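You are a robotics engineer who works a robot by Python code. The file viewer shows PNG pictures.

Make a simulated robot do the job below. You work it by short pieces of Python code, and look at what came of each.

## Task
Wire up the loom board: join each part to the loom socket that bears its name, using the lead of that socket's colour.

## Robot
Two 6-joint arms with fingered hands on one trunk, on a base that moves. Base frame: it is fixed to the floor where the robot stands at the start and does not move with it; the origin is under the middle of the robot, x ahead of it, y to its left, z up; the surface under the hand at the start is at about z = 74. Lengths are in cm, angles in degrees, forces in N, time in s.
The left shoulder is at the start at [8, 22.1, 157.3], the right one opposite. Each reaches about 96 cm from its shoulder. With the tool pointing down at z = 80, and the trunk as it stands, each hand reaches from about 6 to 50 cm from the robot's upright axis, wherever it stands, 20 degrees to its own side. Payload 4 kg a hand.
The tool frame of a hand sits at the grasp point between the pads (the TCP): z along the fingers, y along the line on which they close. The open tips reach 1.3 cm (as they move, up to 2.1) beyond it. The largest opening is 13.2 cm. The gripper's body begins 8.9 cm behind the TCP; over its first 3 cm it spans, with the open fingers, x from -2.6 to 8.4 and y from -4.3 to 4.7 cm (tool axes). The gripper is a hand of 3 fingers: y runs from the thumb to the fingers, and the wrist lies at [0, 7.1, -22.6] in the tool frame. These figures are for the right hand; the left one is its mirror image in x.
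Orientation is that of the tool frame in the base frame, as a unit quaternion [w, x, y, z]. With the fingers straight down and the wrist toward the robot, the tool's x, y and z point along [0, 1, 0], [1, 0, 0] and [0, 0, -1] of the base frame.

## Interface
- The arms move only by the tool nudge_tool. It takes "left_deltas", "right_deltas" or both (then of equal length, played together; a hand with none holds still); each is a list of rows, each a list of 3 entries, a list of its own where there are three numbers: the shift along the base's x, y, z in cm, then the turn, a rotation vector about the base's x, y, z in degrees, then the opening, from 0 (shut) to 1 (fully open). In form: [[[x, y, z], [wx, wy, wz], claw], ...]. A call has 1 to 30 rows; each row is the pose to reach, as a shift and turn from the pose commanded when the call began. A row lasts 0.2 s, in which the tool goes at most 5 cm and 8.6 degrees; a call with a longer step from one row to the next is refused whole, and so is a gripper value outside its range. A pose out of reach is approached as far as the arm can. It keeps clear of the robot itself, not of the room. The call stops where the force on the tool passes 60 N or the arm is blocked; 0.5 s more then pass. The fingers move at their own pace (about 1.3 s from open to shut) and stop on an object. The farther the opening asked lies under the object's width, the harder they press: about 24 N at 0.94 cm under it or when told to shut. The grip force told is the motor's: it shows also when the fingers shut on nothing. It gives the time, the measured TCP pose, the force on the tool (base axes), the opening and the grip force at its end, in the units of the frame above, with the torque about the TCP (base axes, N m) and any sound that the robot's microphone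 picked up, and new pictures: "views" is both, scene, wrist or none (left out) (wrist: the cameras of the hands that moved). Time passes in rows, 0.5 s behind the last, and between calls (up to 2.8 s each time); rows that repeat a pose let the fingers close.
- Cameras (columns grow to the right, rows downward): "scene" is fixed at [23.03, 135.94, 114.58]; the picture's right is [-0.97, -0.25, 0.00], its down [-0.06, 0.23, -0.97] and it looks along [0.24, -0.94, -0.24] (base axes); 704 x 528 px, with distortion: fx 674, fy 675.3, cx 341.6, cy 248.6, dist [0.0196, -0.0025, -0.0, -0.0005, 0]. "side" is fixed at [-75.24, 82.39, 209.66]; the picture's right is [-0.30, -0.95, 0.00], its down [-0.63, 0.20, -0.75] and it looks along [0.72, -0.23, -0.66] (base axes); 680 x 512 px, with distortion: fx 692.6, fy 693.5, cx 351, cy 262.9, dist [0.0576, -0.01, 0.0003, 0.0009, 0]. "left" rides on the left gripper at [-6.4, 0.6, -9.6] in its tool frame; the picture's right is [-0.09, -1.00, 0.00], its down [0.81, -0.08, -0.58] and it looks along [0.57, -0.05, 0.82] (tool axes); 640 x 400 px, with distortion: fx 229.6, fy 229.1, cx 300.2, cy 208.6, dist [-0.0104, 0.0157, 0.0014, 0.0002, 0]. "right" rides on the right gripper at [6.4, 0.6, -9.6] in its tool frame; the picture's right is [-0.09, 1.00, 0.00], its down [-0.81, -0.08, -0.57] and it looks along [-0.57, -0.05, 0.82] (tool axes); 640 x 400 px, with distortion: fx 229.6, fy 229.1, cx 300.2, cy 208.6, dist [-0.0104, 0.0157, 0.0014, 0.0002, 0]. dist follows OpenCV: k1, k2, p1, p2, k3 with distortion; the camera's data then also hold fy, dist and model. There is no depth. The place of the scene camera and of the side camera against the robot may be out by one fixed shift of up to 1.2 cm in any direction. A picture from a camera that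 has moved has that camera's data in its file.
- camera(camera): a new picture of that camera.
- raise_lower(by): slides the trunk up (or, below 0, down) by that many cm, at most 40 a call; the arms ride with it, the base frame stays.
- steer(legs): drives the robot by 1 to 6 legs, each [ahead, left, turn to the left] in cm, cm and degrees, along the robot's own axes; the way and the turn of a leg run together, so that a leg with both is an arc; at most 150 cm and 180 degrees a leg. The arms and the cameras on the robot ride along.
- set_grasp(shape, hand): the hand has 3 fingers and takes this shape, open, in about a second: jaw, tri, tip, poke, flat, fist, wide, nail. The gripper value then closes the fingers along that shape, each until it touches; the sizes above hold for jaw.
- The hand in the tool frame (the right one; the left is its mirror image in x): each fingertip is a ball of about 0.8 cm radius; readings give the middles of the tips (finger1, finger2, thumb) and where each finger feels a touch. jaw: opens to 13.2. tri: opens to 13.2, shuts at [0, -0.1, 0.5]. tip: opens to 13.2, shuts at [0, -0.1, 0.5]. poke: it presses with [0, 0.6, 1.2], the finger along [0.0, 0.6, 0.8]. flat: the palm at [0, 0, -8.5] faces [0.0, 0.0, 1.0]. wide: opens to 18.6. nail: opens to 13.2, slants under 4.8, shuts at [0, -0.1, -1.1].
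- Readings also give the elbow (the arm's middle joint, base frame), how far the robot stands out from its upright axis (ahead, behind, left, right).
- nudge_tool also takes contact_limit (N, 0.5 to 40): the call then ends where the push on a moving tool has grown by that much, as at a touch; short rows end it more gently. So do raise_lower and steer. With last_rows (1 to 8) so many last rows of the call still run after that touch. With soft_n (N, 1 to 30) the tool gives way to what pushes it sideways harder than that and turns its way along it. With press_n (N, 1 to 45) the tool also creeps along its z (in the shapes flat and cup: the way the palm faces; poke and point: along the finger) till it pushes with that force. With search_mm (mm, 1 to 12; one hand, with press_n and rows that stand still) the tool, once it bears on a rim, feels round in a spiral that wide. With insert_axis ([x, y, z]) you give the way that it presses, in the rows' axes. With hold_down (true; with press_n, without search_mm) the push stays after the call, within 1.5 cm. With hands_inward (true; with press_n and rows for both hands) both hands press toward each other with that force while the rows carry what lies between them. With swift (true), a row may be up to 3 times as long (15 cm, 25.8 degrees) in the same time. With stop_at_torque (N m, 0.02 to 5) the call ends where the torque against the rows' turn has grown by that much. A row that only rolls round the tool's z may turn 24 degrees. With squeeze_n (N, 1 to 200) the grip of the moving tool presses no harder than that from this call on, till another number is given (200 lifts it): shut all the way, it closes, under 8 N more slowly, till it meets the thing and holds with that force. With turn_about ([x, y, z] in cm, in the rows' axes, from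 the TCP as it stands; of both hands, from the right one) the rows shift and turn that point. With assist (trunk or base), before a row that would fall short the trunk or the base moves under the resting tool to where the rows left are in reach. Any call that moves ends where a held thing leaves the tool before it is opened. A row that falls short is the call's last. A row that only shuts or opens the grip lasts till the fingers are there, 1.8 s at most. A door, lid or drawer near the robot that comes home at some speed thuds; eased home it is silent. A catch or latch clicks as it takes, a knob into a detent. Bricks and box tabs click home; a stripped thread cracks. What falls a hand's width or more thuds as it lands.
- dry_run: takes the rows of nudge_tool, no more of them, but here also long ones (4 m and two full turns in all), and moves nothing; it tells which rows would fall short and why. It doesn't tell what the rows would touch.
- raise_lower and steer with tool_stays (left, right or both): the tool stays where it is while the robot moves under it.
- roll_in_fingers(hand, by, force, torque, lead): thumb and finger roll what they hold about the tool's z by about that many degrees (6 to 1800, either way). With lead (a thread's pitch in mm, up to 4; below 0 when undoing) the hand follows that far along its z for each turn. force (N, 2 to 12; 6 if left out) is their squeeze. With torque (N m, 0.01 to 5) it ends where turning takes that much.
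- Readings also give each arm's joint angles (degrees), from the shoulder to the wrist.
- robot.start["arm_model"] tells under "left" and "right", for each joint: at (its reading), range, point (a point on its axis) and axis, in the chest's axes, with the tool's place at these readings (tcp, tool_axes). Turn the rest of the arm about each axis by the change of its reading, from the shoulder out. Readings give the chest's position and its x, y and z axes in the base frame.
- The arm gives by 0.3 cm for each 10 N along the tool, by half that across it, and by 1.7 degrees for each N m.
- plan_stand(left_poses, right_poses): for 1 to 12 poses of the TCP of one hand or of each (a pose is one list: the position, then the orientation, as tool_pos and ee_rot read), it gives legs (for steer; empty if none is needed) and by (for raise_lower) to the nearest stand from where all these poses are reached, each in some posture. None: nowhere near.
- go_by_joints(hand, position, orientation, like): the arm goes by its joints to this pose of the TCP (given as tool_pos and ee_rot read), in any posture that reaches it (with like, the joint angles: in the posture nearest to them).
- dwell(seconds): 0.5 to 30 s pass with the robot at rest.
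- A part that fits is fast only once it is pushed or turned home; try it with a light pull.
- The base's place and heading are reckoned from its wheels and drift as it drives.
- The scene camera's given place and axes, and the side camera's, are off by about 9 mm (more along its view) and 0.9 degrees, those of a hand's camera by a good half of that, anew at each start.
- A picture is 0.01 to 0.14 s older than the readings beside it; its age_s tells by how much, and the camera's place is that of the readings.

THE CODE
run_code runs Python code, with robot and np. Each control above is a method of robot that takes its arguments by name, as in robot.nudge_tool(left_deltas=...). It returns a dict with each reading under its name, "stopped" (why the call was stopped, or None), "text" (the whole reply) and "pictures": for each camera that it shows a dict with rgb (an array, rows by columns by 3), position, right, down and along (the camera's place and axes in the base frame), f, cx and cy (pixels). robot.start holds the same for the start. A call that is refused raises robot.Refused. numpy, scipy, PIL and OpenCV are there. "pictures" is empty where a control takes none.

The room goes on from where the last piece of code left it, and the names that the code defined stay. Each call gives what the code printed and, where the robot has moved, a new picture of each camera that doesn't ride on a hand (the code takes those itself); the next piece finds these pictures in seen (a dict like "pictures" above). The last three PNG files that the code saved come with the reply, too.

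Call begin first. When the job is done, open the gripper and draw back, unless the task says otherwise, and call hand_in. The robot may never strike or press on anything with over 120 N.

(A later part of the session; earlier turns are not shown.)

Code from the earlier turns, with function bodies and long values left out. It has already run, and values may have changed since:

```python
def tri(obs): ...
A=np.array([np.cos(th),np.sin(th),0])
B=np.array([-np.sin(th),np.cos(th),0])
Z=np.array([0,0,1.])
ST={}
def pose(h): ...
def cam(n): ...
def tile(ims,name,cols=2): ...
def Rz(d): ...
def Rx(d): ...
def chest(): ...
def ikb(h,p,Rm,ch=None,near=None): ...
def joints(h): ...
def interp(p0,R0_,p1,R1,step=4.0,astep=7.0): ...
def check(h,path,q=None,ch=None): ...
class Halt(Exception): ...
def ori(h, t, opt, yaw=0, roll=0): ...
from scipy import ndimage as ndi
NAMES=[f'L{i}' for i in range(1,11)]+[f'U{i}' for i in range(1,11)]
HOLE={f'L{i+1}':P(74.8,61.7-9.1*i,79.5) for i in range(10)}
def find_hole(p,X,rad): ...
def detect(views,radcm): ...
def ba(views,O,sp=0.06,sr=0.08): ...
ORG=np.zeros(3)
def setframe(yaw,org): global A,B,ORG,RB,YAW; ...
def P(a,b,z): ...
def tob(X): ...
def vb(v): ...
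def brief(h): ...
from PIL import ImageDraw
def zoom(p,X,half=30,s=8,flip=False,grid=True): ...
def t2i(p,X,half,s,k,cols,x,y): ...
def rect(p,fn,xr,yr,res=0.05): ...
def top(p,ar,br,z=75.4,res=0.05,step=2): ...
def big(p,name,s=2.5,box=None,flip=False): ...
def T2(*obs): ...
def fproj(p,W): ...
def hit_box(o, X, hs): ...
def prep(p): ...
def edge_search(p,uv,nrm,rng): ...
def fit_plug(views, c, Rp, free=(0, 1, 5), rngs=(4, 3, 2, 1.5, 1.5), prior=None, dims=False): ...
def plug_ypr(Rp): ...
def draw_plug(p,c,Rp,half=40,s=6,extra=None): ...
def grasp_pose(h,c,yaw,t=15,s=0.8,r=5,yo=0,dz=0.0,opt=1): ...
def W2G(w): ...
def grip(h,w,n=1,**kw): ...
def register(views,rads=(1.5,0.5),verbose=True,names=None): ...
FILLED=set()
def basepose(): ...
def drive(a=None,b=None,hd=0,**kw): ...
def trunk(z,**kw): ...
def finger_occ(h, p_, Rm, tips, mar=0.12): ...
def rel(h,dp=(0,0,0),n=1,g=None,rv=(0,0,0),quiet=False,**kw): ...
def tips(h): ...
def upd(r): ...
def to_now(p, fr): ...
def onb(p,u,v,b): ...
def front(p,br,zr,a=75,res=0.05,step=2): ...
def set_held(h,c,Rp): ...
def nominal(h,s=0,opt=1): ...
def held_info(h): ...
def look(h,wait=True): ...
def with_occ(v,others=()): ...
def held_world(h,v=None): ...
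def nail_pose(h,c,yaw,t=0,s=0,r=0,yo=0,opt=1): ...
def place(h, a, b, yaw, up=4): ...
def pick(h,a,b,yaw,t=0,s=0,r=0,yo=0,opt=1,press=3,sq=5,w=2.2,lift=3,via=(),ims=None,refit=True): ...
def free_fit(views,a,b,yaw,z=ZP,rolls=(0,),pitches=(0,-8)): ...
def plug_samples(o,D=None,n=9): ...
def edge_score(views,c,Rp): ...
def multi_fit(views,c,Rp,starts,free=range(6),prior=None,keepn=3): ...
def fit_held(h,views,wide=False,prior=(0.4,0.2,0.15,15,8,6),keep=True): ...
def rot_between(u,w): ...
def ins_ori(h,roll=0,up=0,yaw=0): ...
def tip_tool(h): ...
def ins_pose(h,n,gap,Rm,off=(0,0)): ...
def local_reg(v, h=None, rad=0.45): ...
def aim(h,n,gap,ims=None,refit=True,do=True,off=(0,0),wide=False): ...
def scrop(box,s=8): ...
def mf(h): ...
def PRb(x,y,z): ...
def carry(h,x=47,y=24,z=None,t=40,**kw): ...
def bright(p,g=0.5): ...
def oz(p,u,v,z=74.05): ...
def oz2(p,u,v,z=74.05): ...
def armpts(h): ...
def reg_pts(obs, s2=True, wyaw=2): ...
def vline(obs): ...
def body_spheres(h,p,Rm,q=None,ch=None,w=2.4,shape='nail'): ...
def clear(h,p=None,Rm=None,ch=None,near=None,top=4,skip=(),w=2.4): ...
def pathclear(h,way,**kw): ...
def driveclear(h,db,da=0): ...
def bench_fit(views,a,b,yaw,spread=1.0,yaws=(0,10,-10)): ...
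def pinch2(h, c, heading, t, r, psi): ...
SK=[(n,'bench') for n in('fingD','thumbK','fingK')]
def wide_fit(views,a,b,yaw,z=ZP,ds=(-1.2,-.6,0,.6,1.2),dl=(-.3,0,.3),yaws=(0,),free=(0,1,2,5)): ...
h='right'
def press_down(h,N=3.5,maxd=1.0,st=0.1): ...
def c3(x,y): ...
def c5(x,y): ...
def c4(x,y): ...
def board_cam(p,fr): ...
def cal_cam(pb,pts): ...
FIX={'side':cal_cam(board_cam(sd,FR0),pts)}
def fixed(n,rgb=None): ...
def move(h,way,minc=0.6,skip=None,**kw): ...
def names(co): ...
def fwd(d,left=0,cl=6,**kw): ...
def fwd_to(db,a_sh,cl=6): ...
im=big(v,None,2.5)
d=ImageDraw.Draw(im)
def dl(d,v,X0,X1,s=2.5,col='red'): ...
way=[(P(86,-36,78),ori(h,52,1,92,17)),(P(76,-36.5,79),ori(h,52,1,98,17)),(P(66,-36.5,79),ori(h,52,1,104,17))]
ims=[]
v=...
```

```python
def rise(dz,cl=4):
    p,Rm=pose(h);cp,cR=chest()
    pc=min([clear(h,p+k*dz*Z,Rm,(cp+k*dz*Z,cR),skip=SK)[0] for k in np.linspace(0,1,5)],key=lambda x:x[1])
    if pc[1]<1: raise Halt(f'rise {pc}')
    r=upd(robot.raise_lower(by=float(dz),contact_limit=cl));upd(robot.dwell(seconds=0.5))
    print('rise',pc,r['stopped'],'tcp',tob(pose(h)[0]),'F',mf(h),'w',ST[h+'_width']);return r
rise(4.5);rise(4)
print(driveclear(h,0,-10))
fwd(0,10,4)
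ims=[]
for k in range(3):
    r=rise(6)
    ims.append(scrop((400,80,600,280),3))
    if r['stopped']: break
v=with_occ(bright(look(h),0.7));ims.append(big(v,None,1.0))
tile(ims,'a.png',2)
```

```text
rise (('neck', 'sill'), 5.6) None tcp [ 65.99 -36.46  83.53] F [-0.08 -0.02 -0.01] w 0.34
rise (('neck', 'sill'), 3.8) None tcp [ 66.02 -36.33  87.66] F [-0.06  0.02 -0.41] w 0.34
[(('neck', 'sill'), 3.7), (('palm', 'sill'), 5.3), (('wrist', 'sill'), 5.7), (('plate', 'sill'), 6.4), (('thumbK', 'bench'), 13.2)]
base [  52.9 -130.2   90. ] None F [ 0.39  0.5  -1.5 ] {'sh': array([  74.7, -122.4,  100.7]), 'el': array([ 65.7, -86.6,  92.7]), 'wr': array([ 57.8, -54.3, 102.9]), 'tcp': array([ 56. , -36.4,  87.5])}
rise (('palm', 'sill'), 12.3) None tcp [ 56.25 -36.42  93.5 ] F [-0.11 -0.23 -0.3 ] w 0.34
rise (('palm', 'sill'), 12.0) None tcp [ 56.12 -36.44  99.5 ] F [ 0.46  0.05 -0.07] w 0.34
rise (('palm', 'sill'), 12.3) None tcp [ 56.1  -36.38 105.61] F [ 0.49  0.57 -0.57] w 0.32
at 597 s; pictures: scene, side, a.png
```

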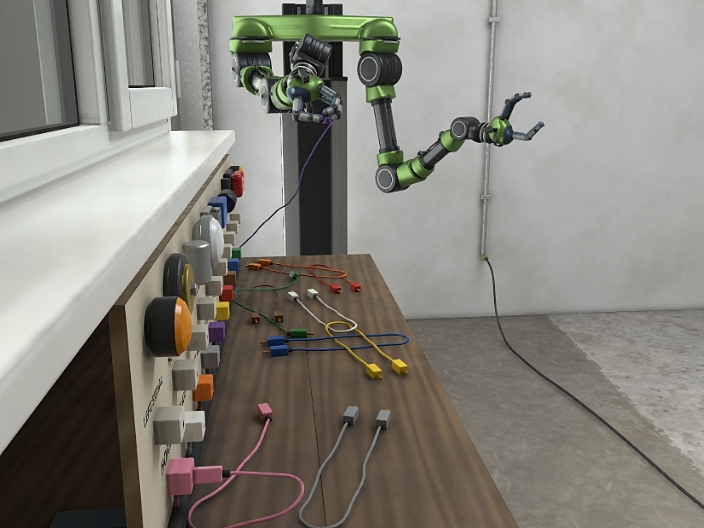

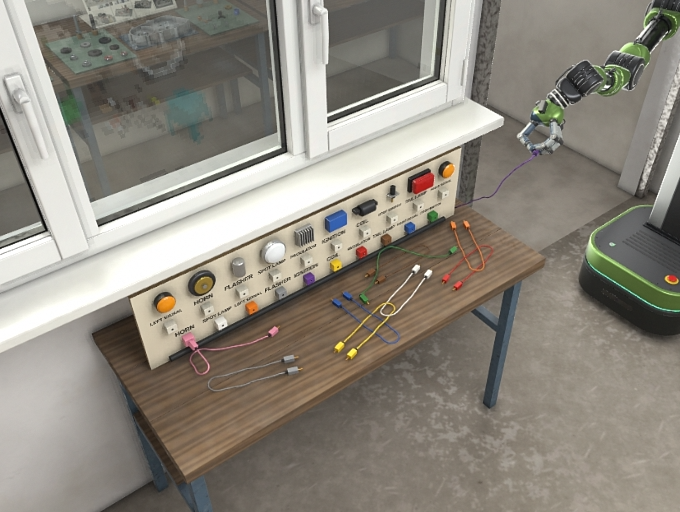

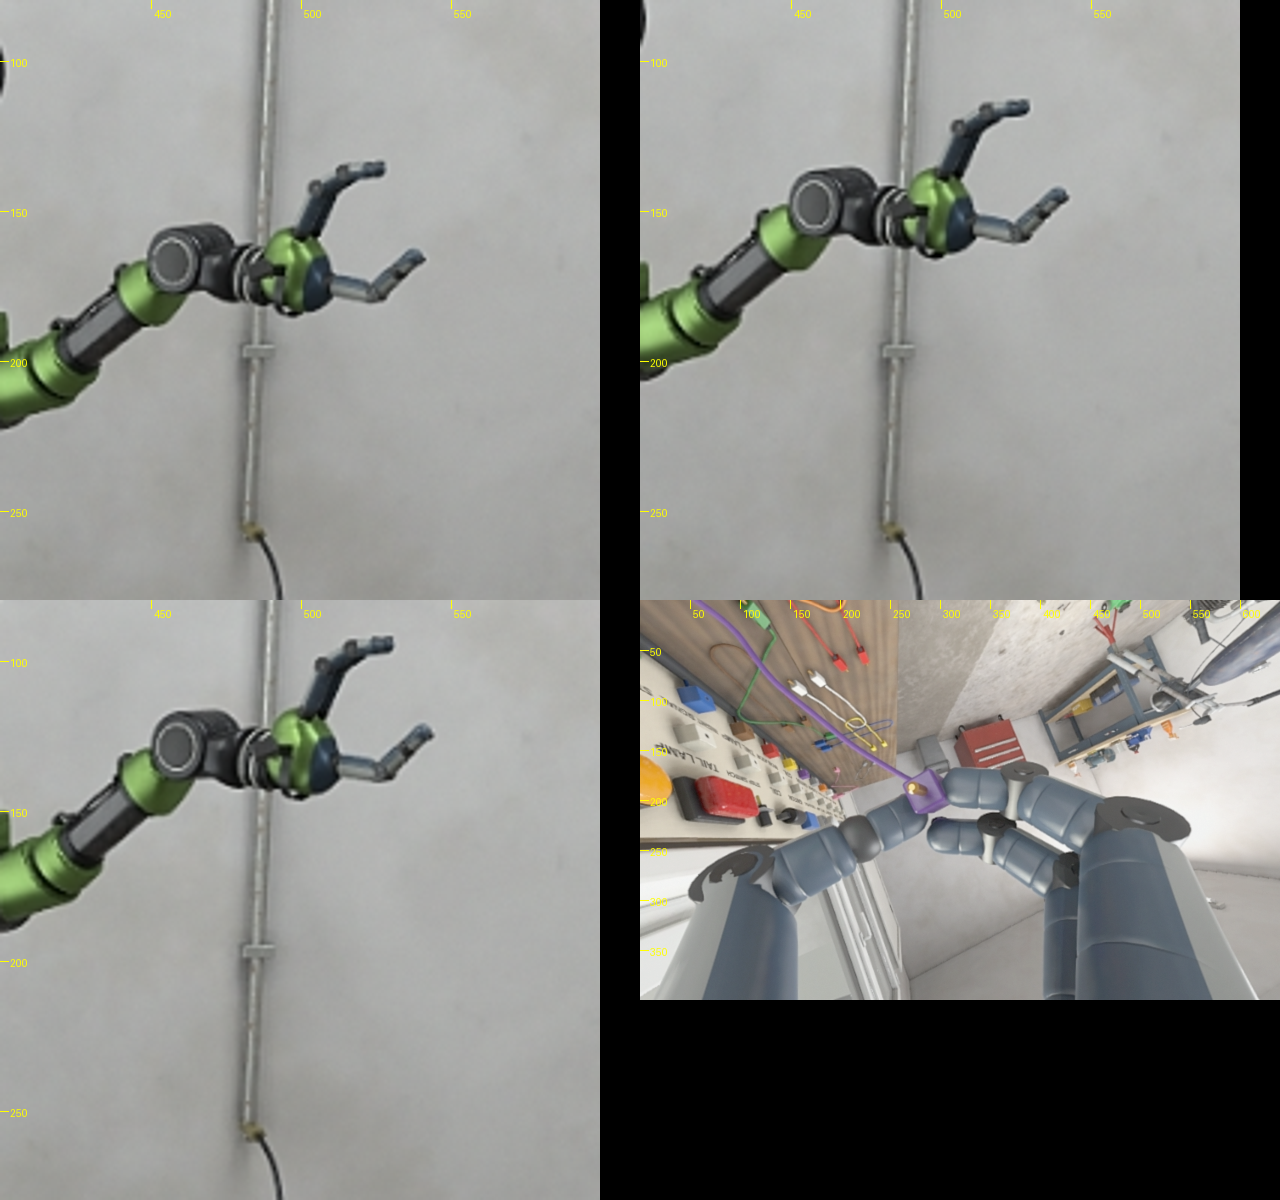

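```python
ims=[]
for k in range(4):
    r=rise(4,3)
    ims.append(big(cam('side'),None,3.5,(420,80,580,260)))
    if r['stopped']: break
tile(ims,'a.png',4)
```

```text
rise (('thumbK', 'sill'), 12.8) None tcp [ 56.05 -36.49 109.47] F [ 0.38  0.17 -0.02] w 0.32
rise (('thumbK', 'sill'), 14.2) None tcp [ 56.03 -36.45 113.59] F [ 0.26  0.72 -0.29] w 0.34
rise (('thumbK', 'sill'), 16.4) None tcp [ 56.15 -36.36 117.63] F [-0.08 -0.32 -0.24] w 0.34
rise (('thumbK', 'sill'), 19.1) None tcp [ 56.07 -36.4  121.54] F [0.16 0.25 0.05] w 0.33
at 612 s; pictures: scene, side
```

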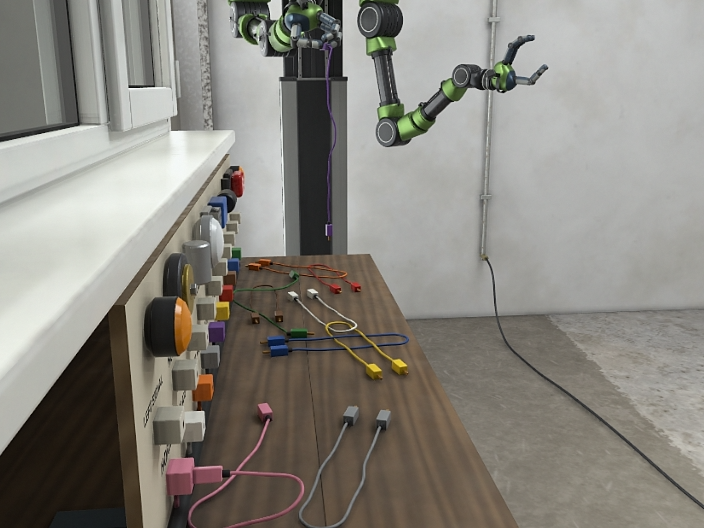

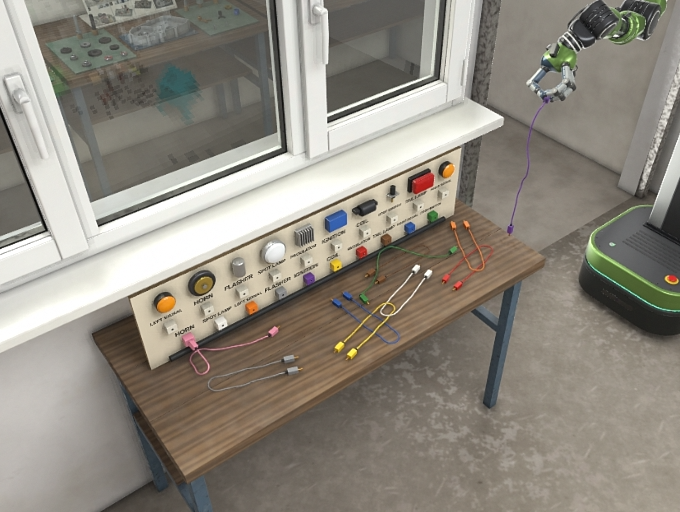

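```python
rise(5,4)
cp,cR=chest();print(tob(cp),armpts(h),basepose())
Rm=pose(h)[1]
ch=(cp+42*B+9*A,cR)
for b in (5,-10,-20,-30):
    for t in (52,40):
        p=P(62,b,126);Rm2=ori(h,t,1,100,17);q,m=ikb(h,p,Rm2,ch,joints(h));print(b,t,q,round(m),clear(h,p,Rm2,ch,skip=SK,top=2))
print(driveclear(h,42,9))
print(tob(pose('left')[0]))
```

```text
rise (('thumbK', 'sill'), 22.2) None tcp [ 56.11 -36.48 126.51] F [-0.24  0.41  0.31] w 0.33
[  52.57 -129.69  139.56] {'sh': array([  74.9, -122.1,  139.6]), 'el': array([ 65.7, -86.4, 131. ]), 'wr': array([ 57.9, -54.4, 141.8]), 'tcp': array([ 56.1, -36.5, 126.5])} (np.float64(52.89687734558377), np.float64(-130.2183574103251), np.float64(89.9997323102981))
5 52 [-17.62  74.22   0.    36.19 -35.43 -73.73 -56.8 ] 22 [(('elbow', 'window'), 11.0), (('upper', 'post'), 11.5)]
5 40 None -99 [(('palm', 'window'), 19.8), (('thumbK', 'window'), 19.9)]
-10 52 [-22.27  49.59   0.    89.21 -37.26 -99.   -70.42] 16 [(('elbow', 'sill'), 9.3), (('upper', 'post'), 12.8)]
-10 40 [ -20.66   56.6     0.     80.63  -33.46 -105.9   -77.59] 9 [(('upper', 'post'), 12.4), (('elbow', 'window'), 12.6)]
-20 52 [ -26.89   40.37    0.    110.18  -42.46 -109.74  -76.07] 5 [(('elbow', 'sill'), 7.4), (('fore', 'sill'), 12.6)]
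-20 40 [ -24.71   46.97    0.    103.46  -39.13 -117.96  -83.91] -3 [(('elbow', 'sill'), 8.7), (('upper', 'post'), 13.3)]
-30 52 [ -33.64   33.36    0.    127.37  -51.12 -118.73  -82.09] -4 [(('elbow', 'sill'), 9.1), (('fore', 'sill'), 13.1)]
-30 40 [ -30.55   40.06    0.    121.75  -48.5  -127.82  -91.25] -13 [(('elbow', 'sill'), 8.5), (('fore', 'sill'), 14.1)]
[(('elbow', 'window'), 8.7), (('upper', 'window'), 10.3), (('upper', 'post'), 10.9), (('fore', 'window'), 11.5), (('elbow', 'post'), 15.5)]
[ -7.7  -76.79 126.65]
at 616 s; pictures: scene, side
```

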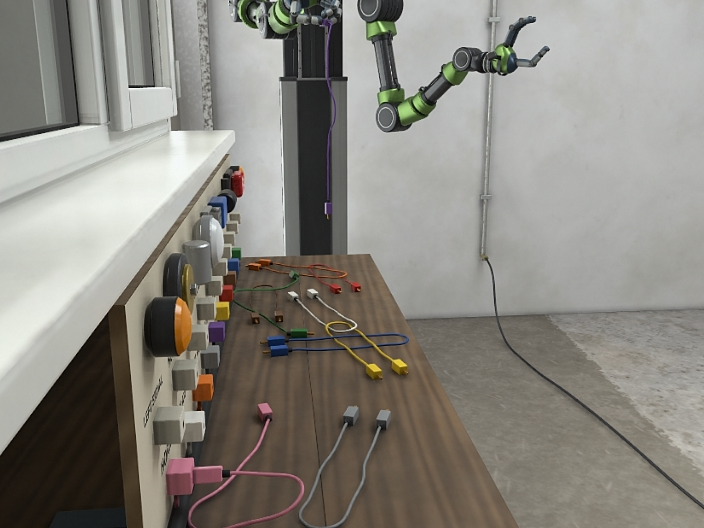

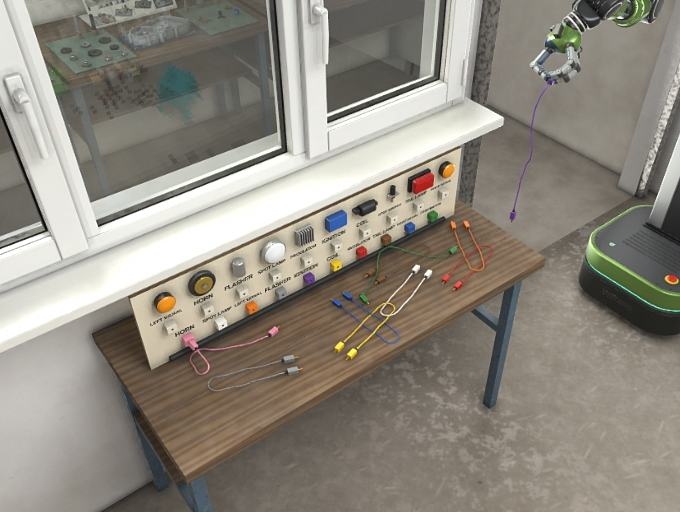

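```python
for tz in (150,157):
  ch=(cp+42*B+9*A+(tz-cp[2])*Z,cR)
  for b in (-10,-20,-30):
    for t in (52,):
        p=P(62,b,124);Rm2=ori(h,t,1,100,17);q,m=ikb(h,p,Rm2,ch,joints(h));print(tz,b,t,q,round(m),clear(h,p,Rm2,ch,skip=SK,top=2))
```

```text
150 -10 52 [-22.27  38.28   0.    86.73 -36.76 -87.97 -62.12] 27 [(('upper', 'post'), 13.1), (('elbow', 'post'), 14.5)]
150 -20 52 [-26.89  26.67   0.   107.75 -39.86 -97.55 -65.16] 17 [(('upper', 'post'), 13.4), (('elbow', 'post'), 13.8)]
150 -30 52 [ -33.63   16.5     0.    124.73  -45.13 -105.63  -66.45] 9 [(('elbow', 'post'), 14.3), (('upper', 'post'), 14.6)]
157 -10 52 [-22.27  33.72   0.    82.15 -37.3  -80.67 -56.6 ] 34 [(('upper', 'post'), 12.6), (('elbow', 'post'), 13.6)]
157 -20 52 [-26.88  20.86   0.   103.38 -39.45 -89.71 -58.66] 25 [(('elbow', 'post'), 12.9), (('upper', 'post'), 13.2)]
157 -30 52 [-33.62   9.36   0.   120.09 -43.46 -97.17 -58.06] 18 [(('elbow', 'post'), 14.0), (('upper', 'post'), 14.8)]
at 616 s; pictures: none, as the robot has not moved
```

```python
a0,b0,hd=basepose()
fwd(-88-b0,-(62-a0),6)
move(h,(P(62,-8,124),ori(h,52,1,100,17)),step=1.5,astep=3)
r=upd(robot.raise_lower(by=15.0,tool_stays='right'));print(r['stopped']);brief(h)
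move(h,(P(62,-30,125),ori(h,52,1,100,17)),step=1.5,astep=3);tips(h)
print(basepose(),armpts(h),tob(pose('left')[0]))
```

```text
base [ 61.2 -89.5  90.2] None F [-0.44  0.26 -0.1 ] {'sh': array([ 83.4, -81.3, 139.6]), 'el': array([ 74.2, -45.6, 131.4]), 'wr': array([ 66.1, -13.5, 141.8]), 'tcp': array([ 64.3,   4.4, 126.5])}
right t 628.2 pos [ 61.99  -8.08 124.09] F [ 0.76  0.05 -0.5 ] w 0.25 gf 8.0 q [-20.4, 50.5, 0.0, 83.4, -35.9, -94.4, -68.5] stopped None
None
right t 631.4 pos [ 62.04  -8.13 124.02] F [ 0.45  0.37 -0.1 ] w 0.25 gf 7.7 q [-20.2, 38.6, 0.0, 78.1, -36.3, -80.3, -58.4] stopped None
right t 635.3 pos [ 62.17 -29.86 125.  ] F [ 0.54  0.34 -0.5 ] w 0.27 gf 7.9 q [-31.3, 13.3, 0.0, 122.1, -42.4, -100.9, -63.0] stopped None
   tips [[1.17, 1.36, -1.07], [-1.16, 0.36, -1.27], [0.02, -0.97, -1.22]] touch [[0.93, 0.85, -0.9], None, [0.24, -0.41, -1.02]] w 0.27 gf 7.9
(np.float64(61.23383827445137), np.float64(-89.46312605936188), np.float64(90.19973231029812)) {'sh': array([ 83.4, -81.5, 154.4]), 'el': array([ 76.6, -70.8, 118.9]), 'wr': array([ 62.7, -47.8, 140.4]), 'tcp': array([ 62.2, -29.9, 125. ])} [  0.65 -36.32 141.67]
at 635 s; pictures: scene, side
```

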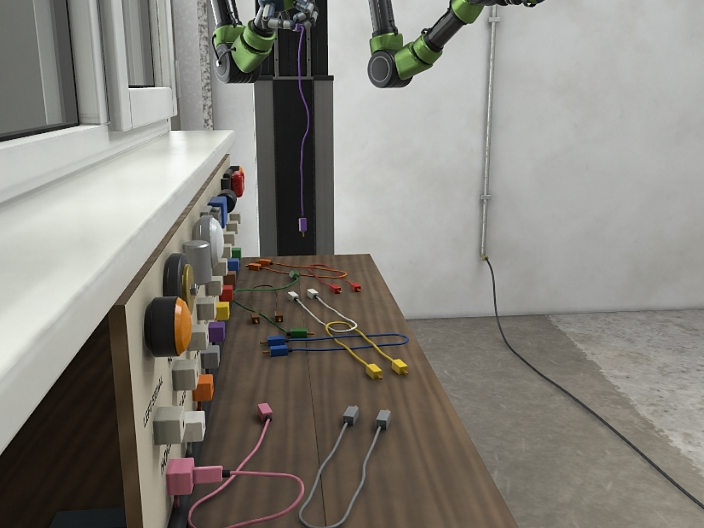

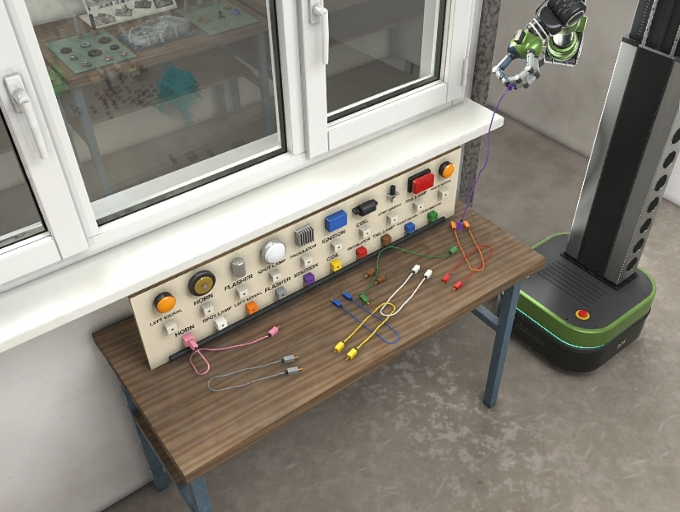

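```python
for k in range(3):
    r=upd(robot.steer(legs=[[0.,30.0,-30.]]));print(np.round(basepose(),1),r['stopped'],tob(pose(h)[0]),ST[h+'_width'])
    if r['stopped']: break
tips(h)
```

```text
[ 32.9 -82.1  60.4] None [ 63.63 -30.85 125.12] 0.27
[ 12.1 -61.5  30. ] None [ 64.62 -32.97 125.07] 0.25
[  4.7 -33.1   0.2] None [ 64.35 -34.01 124.95] 0.25
   tips [[1.17, 1.36, -1.07], [-1.16, 0.36, -1.27], [0.02, -0.97, -1.22]] touch [[0.78, 0.82, -0.93], None, [0.25, -0.37, -1.09]] w 0.25 gf 8.4
at 647 s; pictures: scene, side
```

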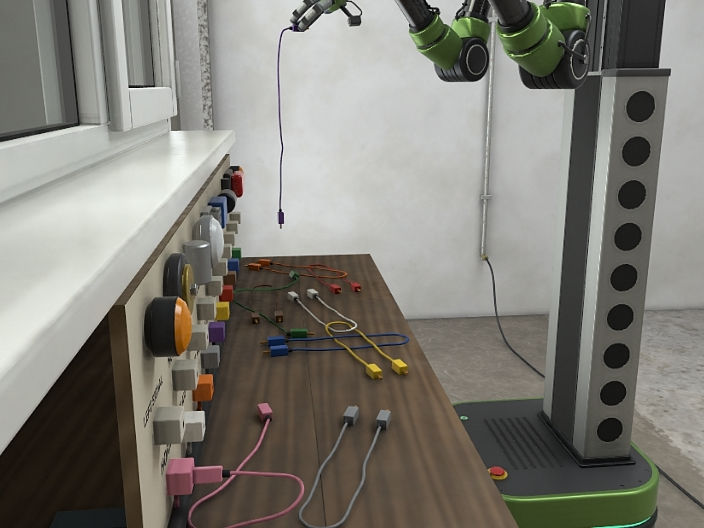

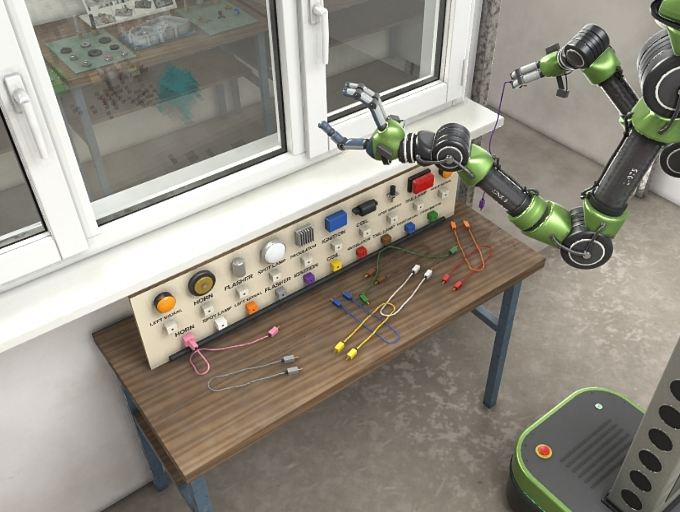

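```python
print(basepose(),pose('left')[0],joints('left'))
Rm=ori('left',10,1,0);p=P(55,-5,108)
print(ikb('left',p,Rm,None,joints('left')),clear('left',p,Rm))
try:
    print(check('left',interp(*pose('left'),p,Rm)))
except Exception as e: print(e)
```

```text
(np.float64(4.747135033499168), np.float64(-33.132906310379916), np.float64(0.1997323102981028)) [ 42.93  49.38 141.56] [ 40.    4.9   0.  123.5   0.1 -46.2  -0.1]
(array([  -1.66,    4.19,    0.  ,  113.96,  -42.16, -104.57, -100.94]), np.float64(10.432845531742586)) [(('fingD', 'parts'), 20.1), (('fingD', 'sill'), 20.9), (('fingK', 'parts'), 21.8), (('fingK', 'sill'), 22.0)]
(np.float64(10.4), np.float64(8.9), array([  -1.66,    4.19,    0.  ,  113.96,  -42.16, -104.57, -100.94]))
at 647 s; pictures: none, as the robot has not moved
```

```python
move('left',(P(52,-2,102),ori('left',15,1,0)),step=3)
vl=look('left')
big(vl,'a.png',2.5)
print(tob(vl['position']))
im=big(vl,None,2.5);d=ImageDraw.Draw(im)
for n in NAMES:
    u_,v_=fproj(vl,HOLE[n])[0];d.ellipse([(u_+.5)*2.5-2,(v_+.5)*2.5-2,(u_+.5)*2.5+2,(v_+.5)*2.5+2],fill='red')
im.save('a.png')
```

```text
left t 653.4 pos [ 51.92  -2.09 102.25] F [-0.07 -0.19 -0.3 ] w 7.93 gf 0.0 q [2.8, -6.6, 0.0, 115.2, -39.2, -90.6, -94.5] stopped None
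[ 42.92  -2.69 109.69]
at 654 s; pictures: scene, side, a.png
```

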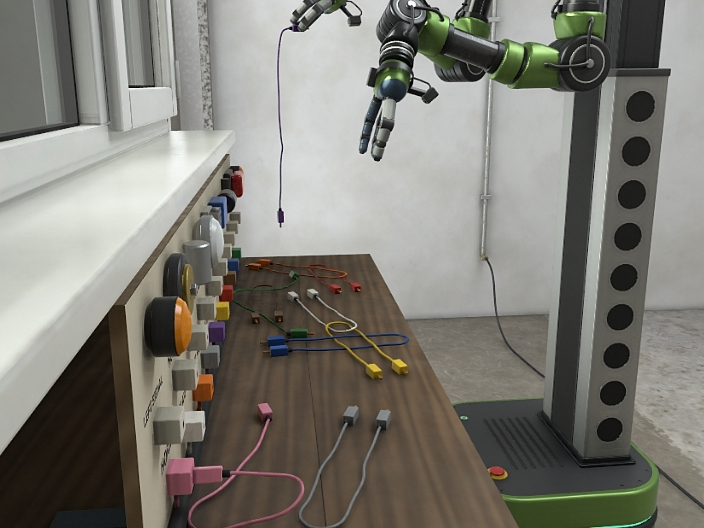

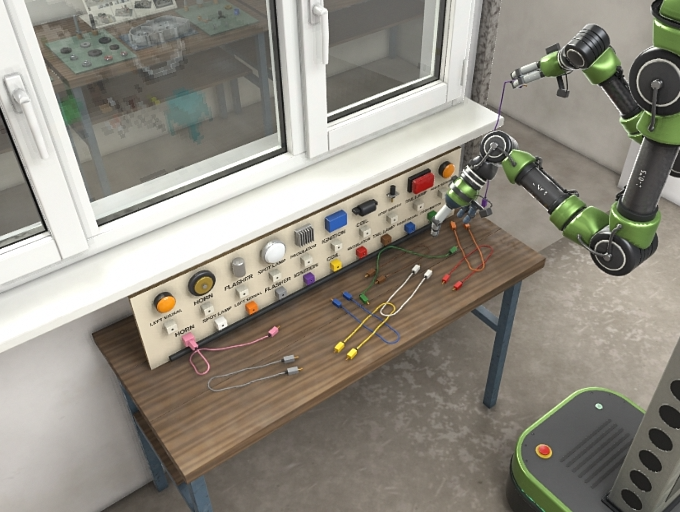

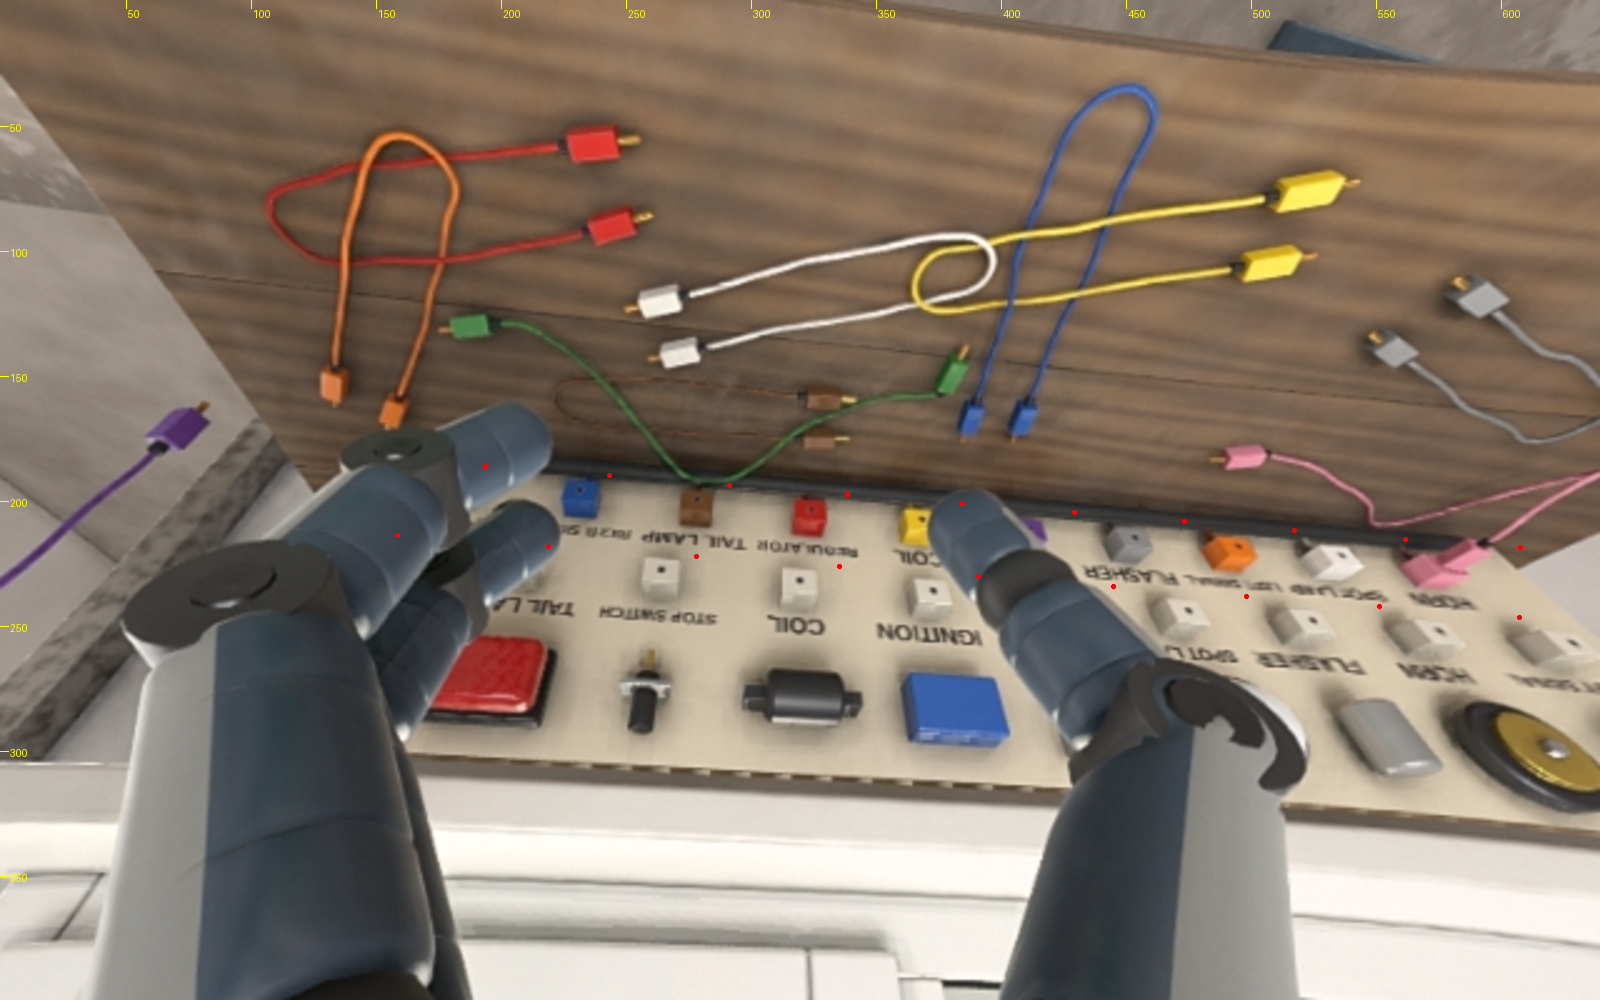

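```python
def autoreg(v,rng=3.5,verbose=True):
    g=v['rgb'].astype(float).max(2);names=[n for n in NAMES if n not in FILLED]
    X=np.array([HOLE[n] for n in names]);dv=X-v['position'];dist=dv@v['along'];ok=(dv@A/np.linalg.norm(dv,axis=1)>0.45)&(dist>3)
    X=X[ok];s=float(np.clip(0.22*230/np.median(dist[ok])*0.65,0.8,3))
    f1=ndi.gaussian_filter(g,s);f2=ndi.gaussian_filter(g,2*s)
    Hxx=ndi.gaussian_filter(g,s*1.2,order=(0,2));Hyy=ndi.gaussian_filter(g,s*1.2,order=(2,0));Hxy=ndi.gaussian_filter(g,s*1.2,order=(1,1))
    lam=((Hxx+Hyy)/2-np.sqrt(((Hxx-Hyy)/2)**2+Hxy**2))*s*s/(f2+20)
    M=ndi.maximum_filter(np.clip(lam,0,0.04),3);M=ndi.gaussian_filter(M,0.7)
    best=[];piv=P(75,tob(v['position'])[1],0)
    gs=np.arange(-rng,rng+.01,0.2);D=np.array([da*A+db*B for da in gs for db in gs])
    for dy in (-1.5,-0.75,0,0.75,1.5):
        Y=piv+(X-piv)@Rz(dy).T;W=(Y[None]+D[:,None]).reshape(-1,3);uv=fproj(v,W)
        sc=ndi.map_coordinates(M,[uv[:,1],uv[:,0]],order=1,mode='constant').reshape(len(D),-1).sum(1)
        k=sc.argmax();best.append((sc[k],dy,D[k]))
    sc,dy,d=max(best,key=lambda x:x[0])
    if verbose: print('coarse',round(sc,3),dy,vb(d))
    setframe(YAW+dy,piv+Rz(dy)@(ORG-piv)+d)
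    return register([v],(0.7,0.4),verbose)
autoreg(vl)
def holes_on(v,s=2.5,name='a.png'):
    im=big(v,None,s);d=ImageDraw.Draw(im)
    for n in NAMES:
        if (HOLE[n]-v['position'])@v['along']<2: continue
        u_,v_=fproj(v,HOLE[n])[0];d.ellipse([(u_+.5)*s-1.5,(v_+.5)*s-1.5,(u_+.5)*s+1.5,(v_+.5)*s+1.5],fill='red')
    if name: im.save(name)
    return im
holes_on(vl)
top(vl,(44,78),(-36,44),74.5,0.05,4).save('b.png')
print(basepose())
```

```text
coarse 0.484 -0.75 [ 1.9 -2.5  0. ]
register: n 7 med px 0.12 inl 7 dyaw 0.02 shift [ 0.19  0.04 -0.11] ORGz -0.06
(np.float64(3.0277510190875487), np.float64(-31.582472493977576), np.float64(0.9253233101237939))
at 654 s; pictures: a.png, b.png
```

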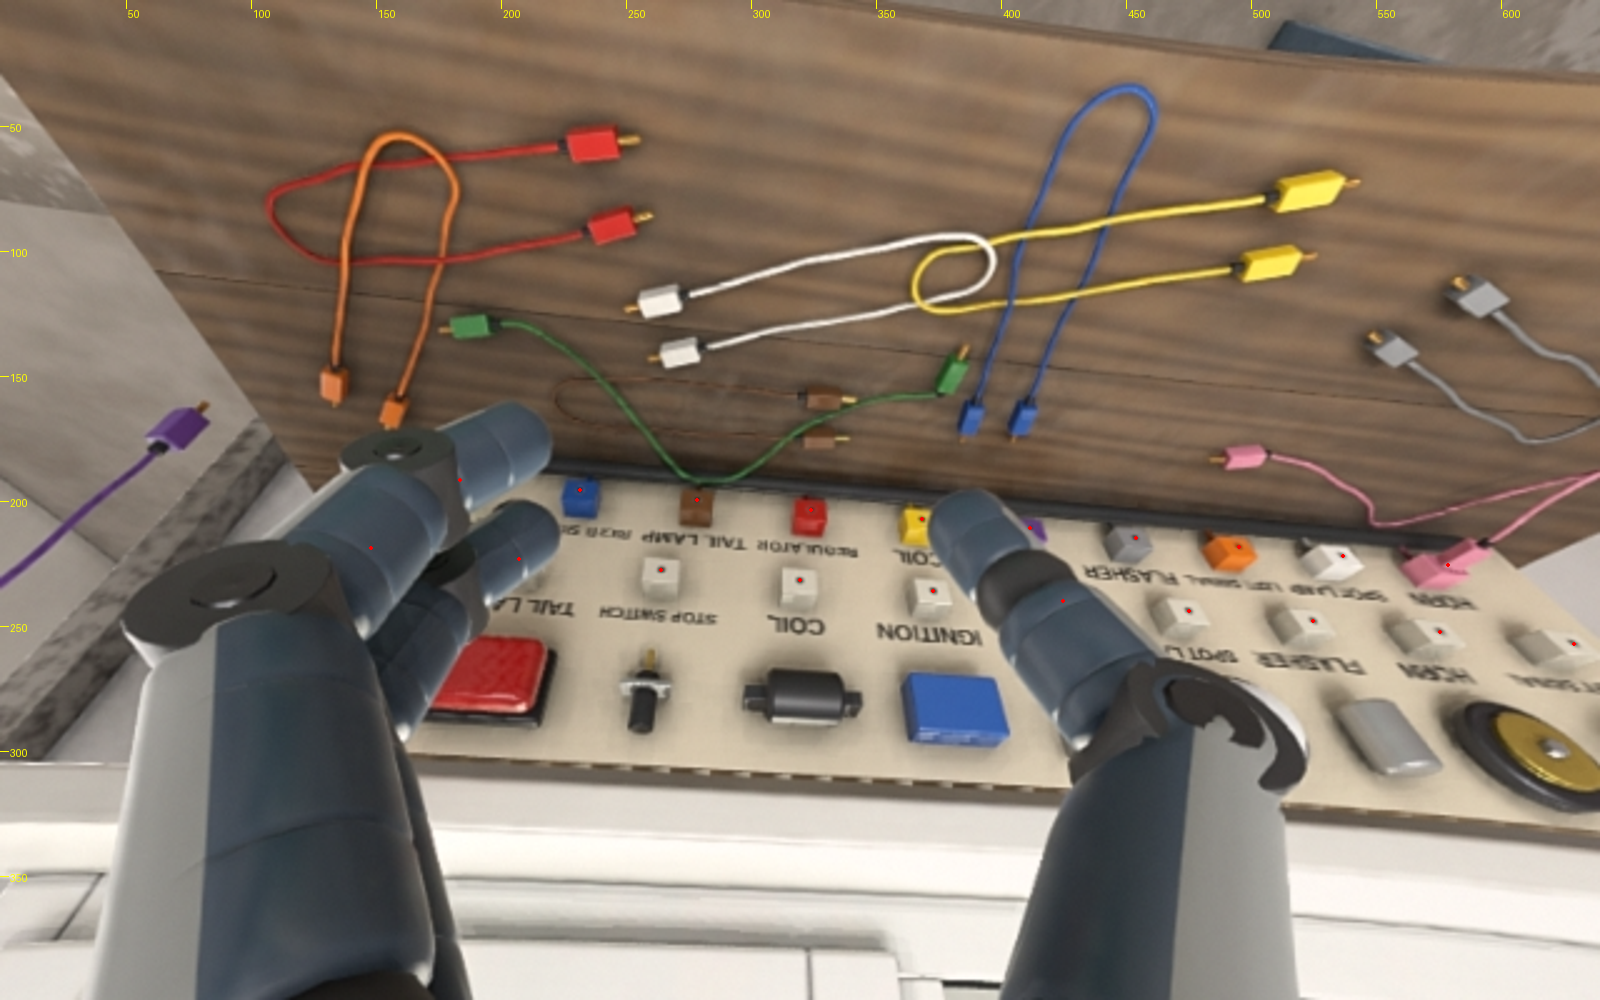

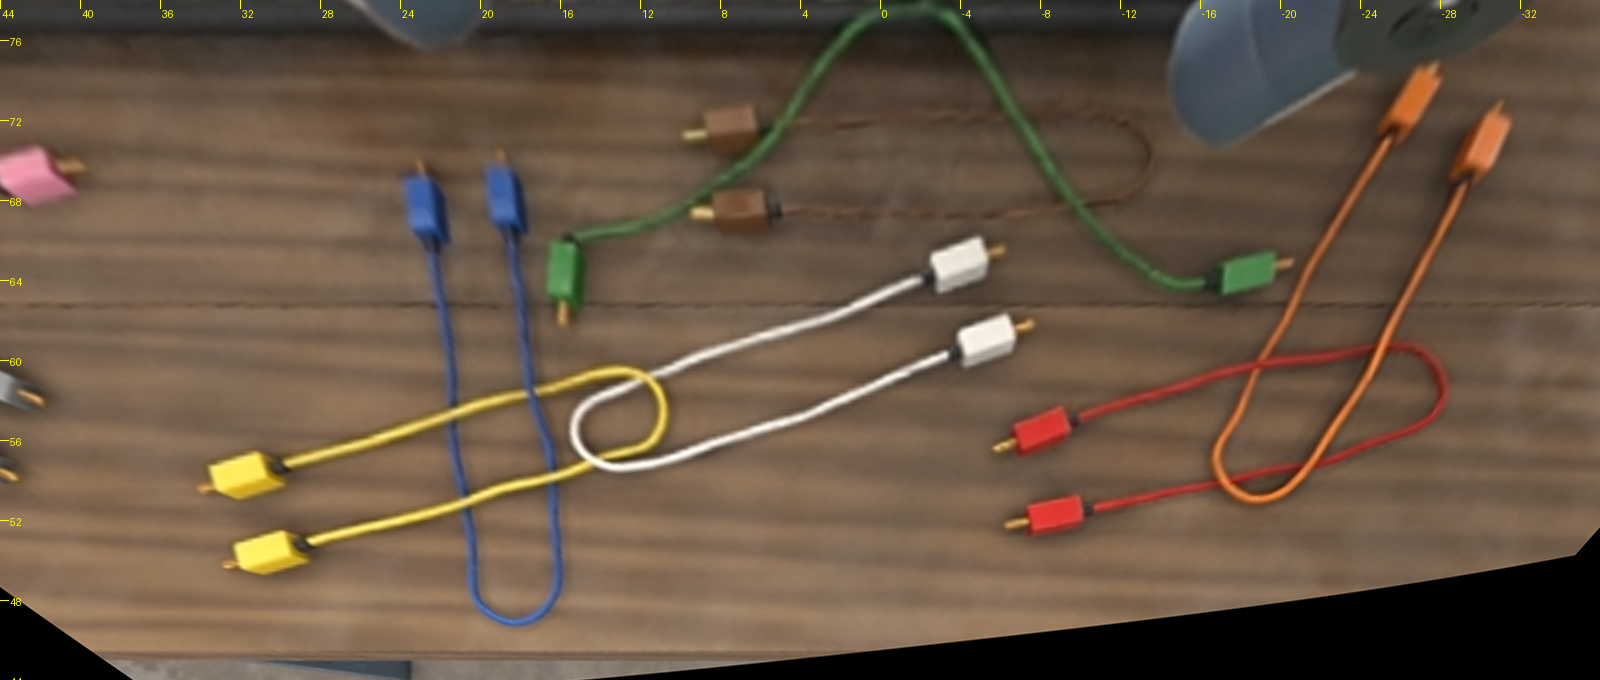

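```python
move('left',(PRb(47,30,108),ori('left',20,1,0)),step=3)
drive(4,18,0)
tips('right')
vl=look('left');autoreg(vl)
print(basepose(),tob(pose('right')[0]))
s_=fixed('side');sc_=cam('scene')
holes_on(vl)
```

```text
left t 655.5 pos [ 49.41  -1.04 107.98] F [ 0.41 -0.03  0.2 ] w 7.93 gf 0.2 q [1.3, -7.7, 0.0, 125.0, -39.4, -94.3, -96.0] stopped None
base [ 3.4 17.1  0.6] None
   tips [[1.17, 1.36, -1.07], [-1.16, 0.36, -1.27], [0.03, -1.01, -1.04]] touch [[0.79, 0.8, -0.9], None, [0.32, -0.4, -1.07]] w 0.19 gf 8.1
coarse 0.492 0 [-0.5 -1.5  0. ]
register: n 9 med px 0.06 inl 9 dyaw -0.16 shift [0.02 0.03 0.05] ORGz -0.01
(np.float64(3.8762509509494683), np.float64(18.419028285182534), np.float64(0.7888899535263683)) [ 63.7   17.47 125.21]
at 661 s; pictures: scene, side, a.png
```

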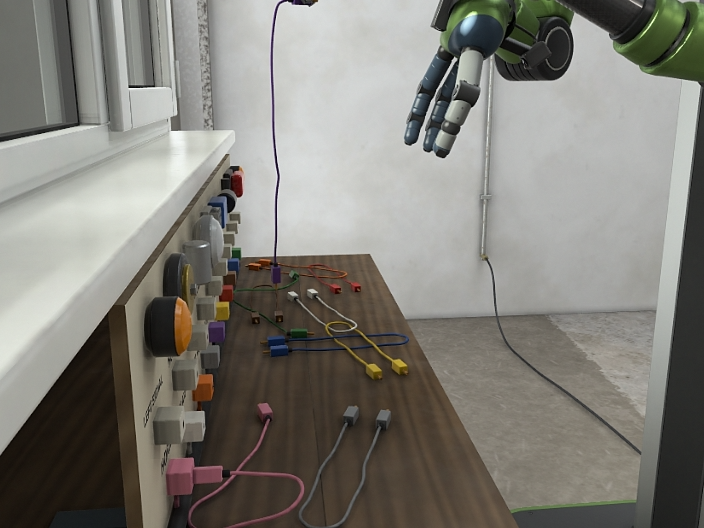

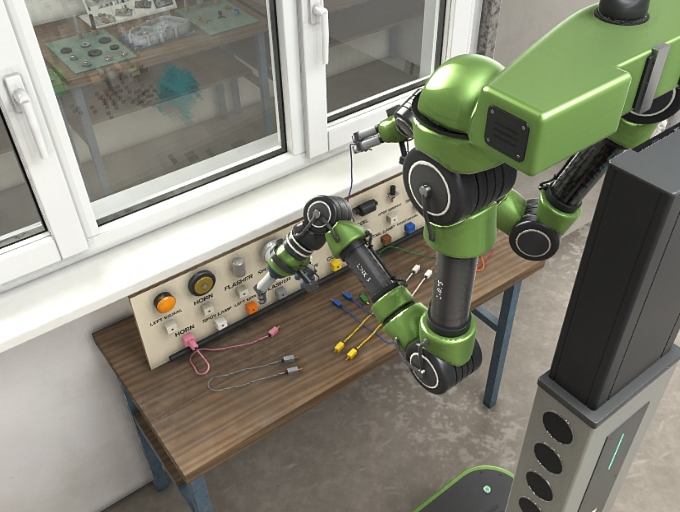

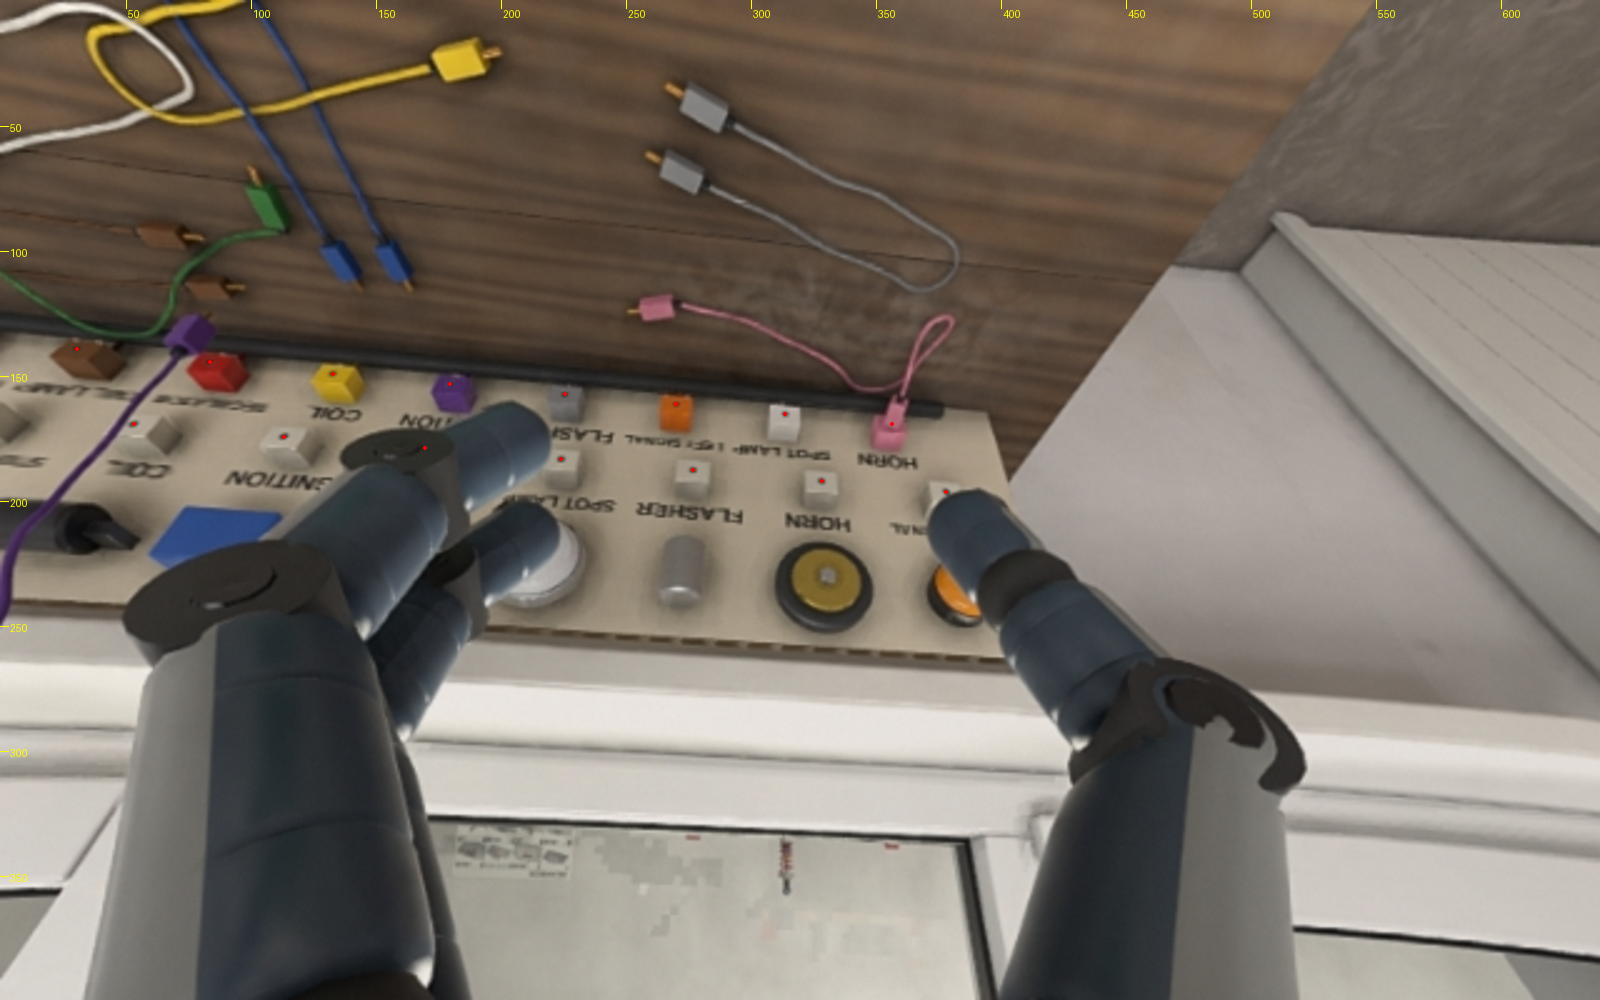

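```python
print(list(FIX))
vr=look('right');tips('right')
sc=fixed('scene') if 'scene' in FIX else None
X=tri([(vl,76,133),(sc if sc else cam('scene'),276,273)]) if True else None
print(X)
big(vr,'a.png',2)
```

```text
['side']
   tips [[1.17, 1.36, -1.07], [-1.16, 0.36, -1.27], [0.01, -0.93, -1.11]] touch [[0.89, 0.79, -0.79], None, [0.31, -0.27, -1.11]] w 0.15 gf 8.0
(array([60.06, 36.24, 83.99]), [0.08, 0.08])
at 663 s; pictures: scene, side, a.png
```

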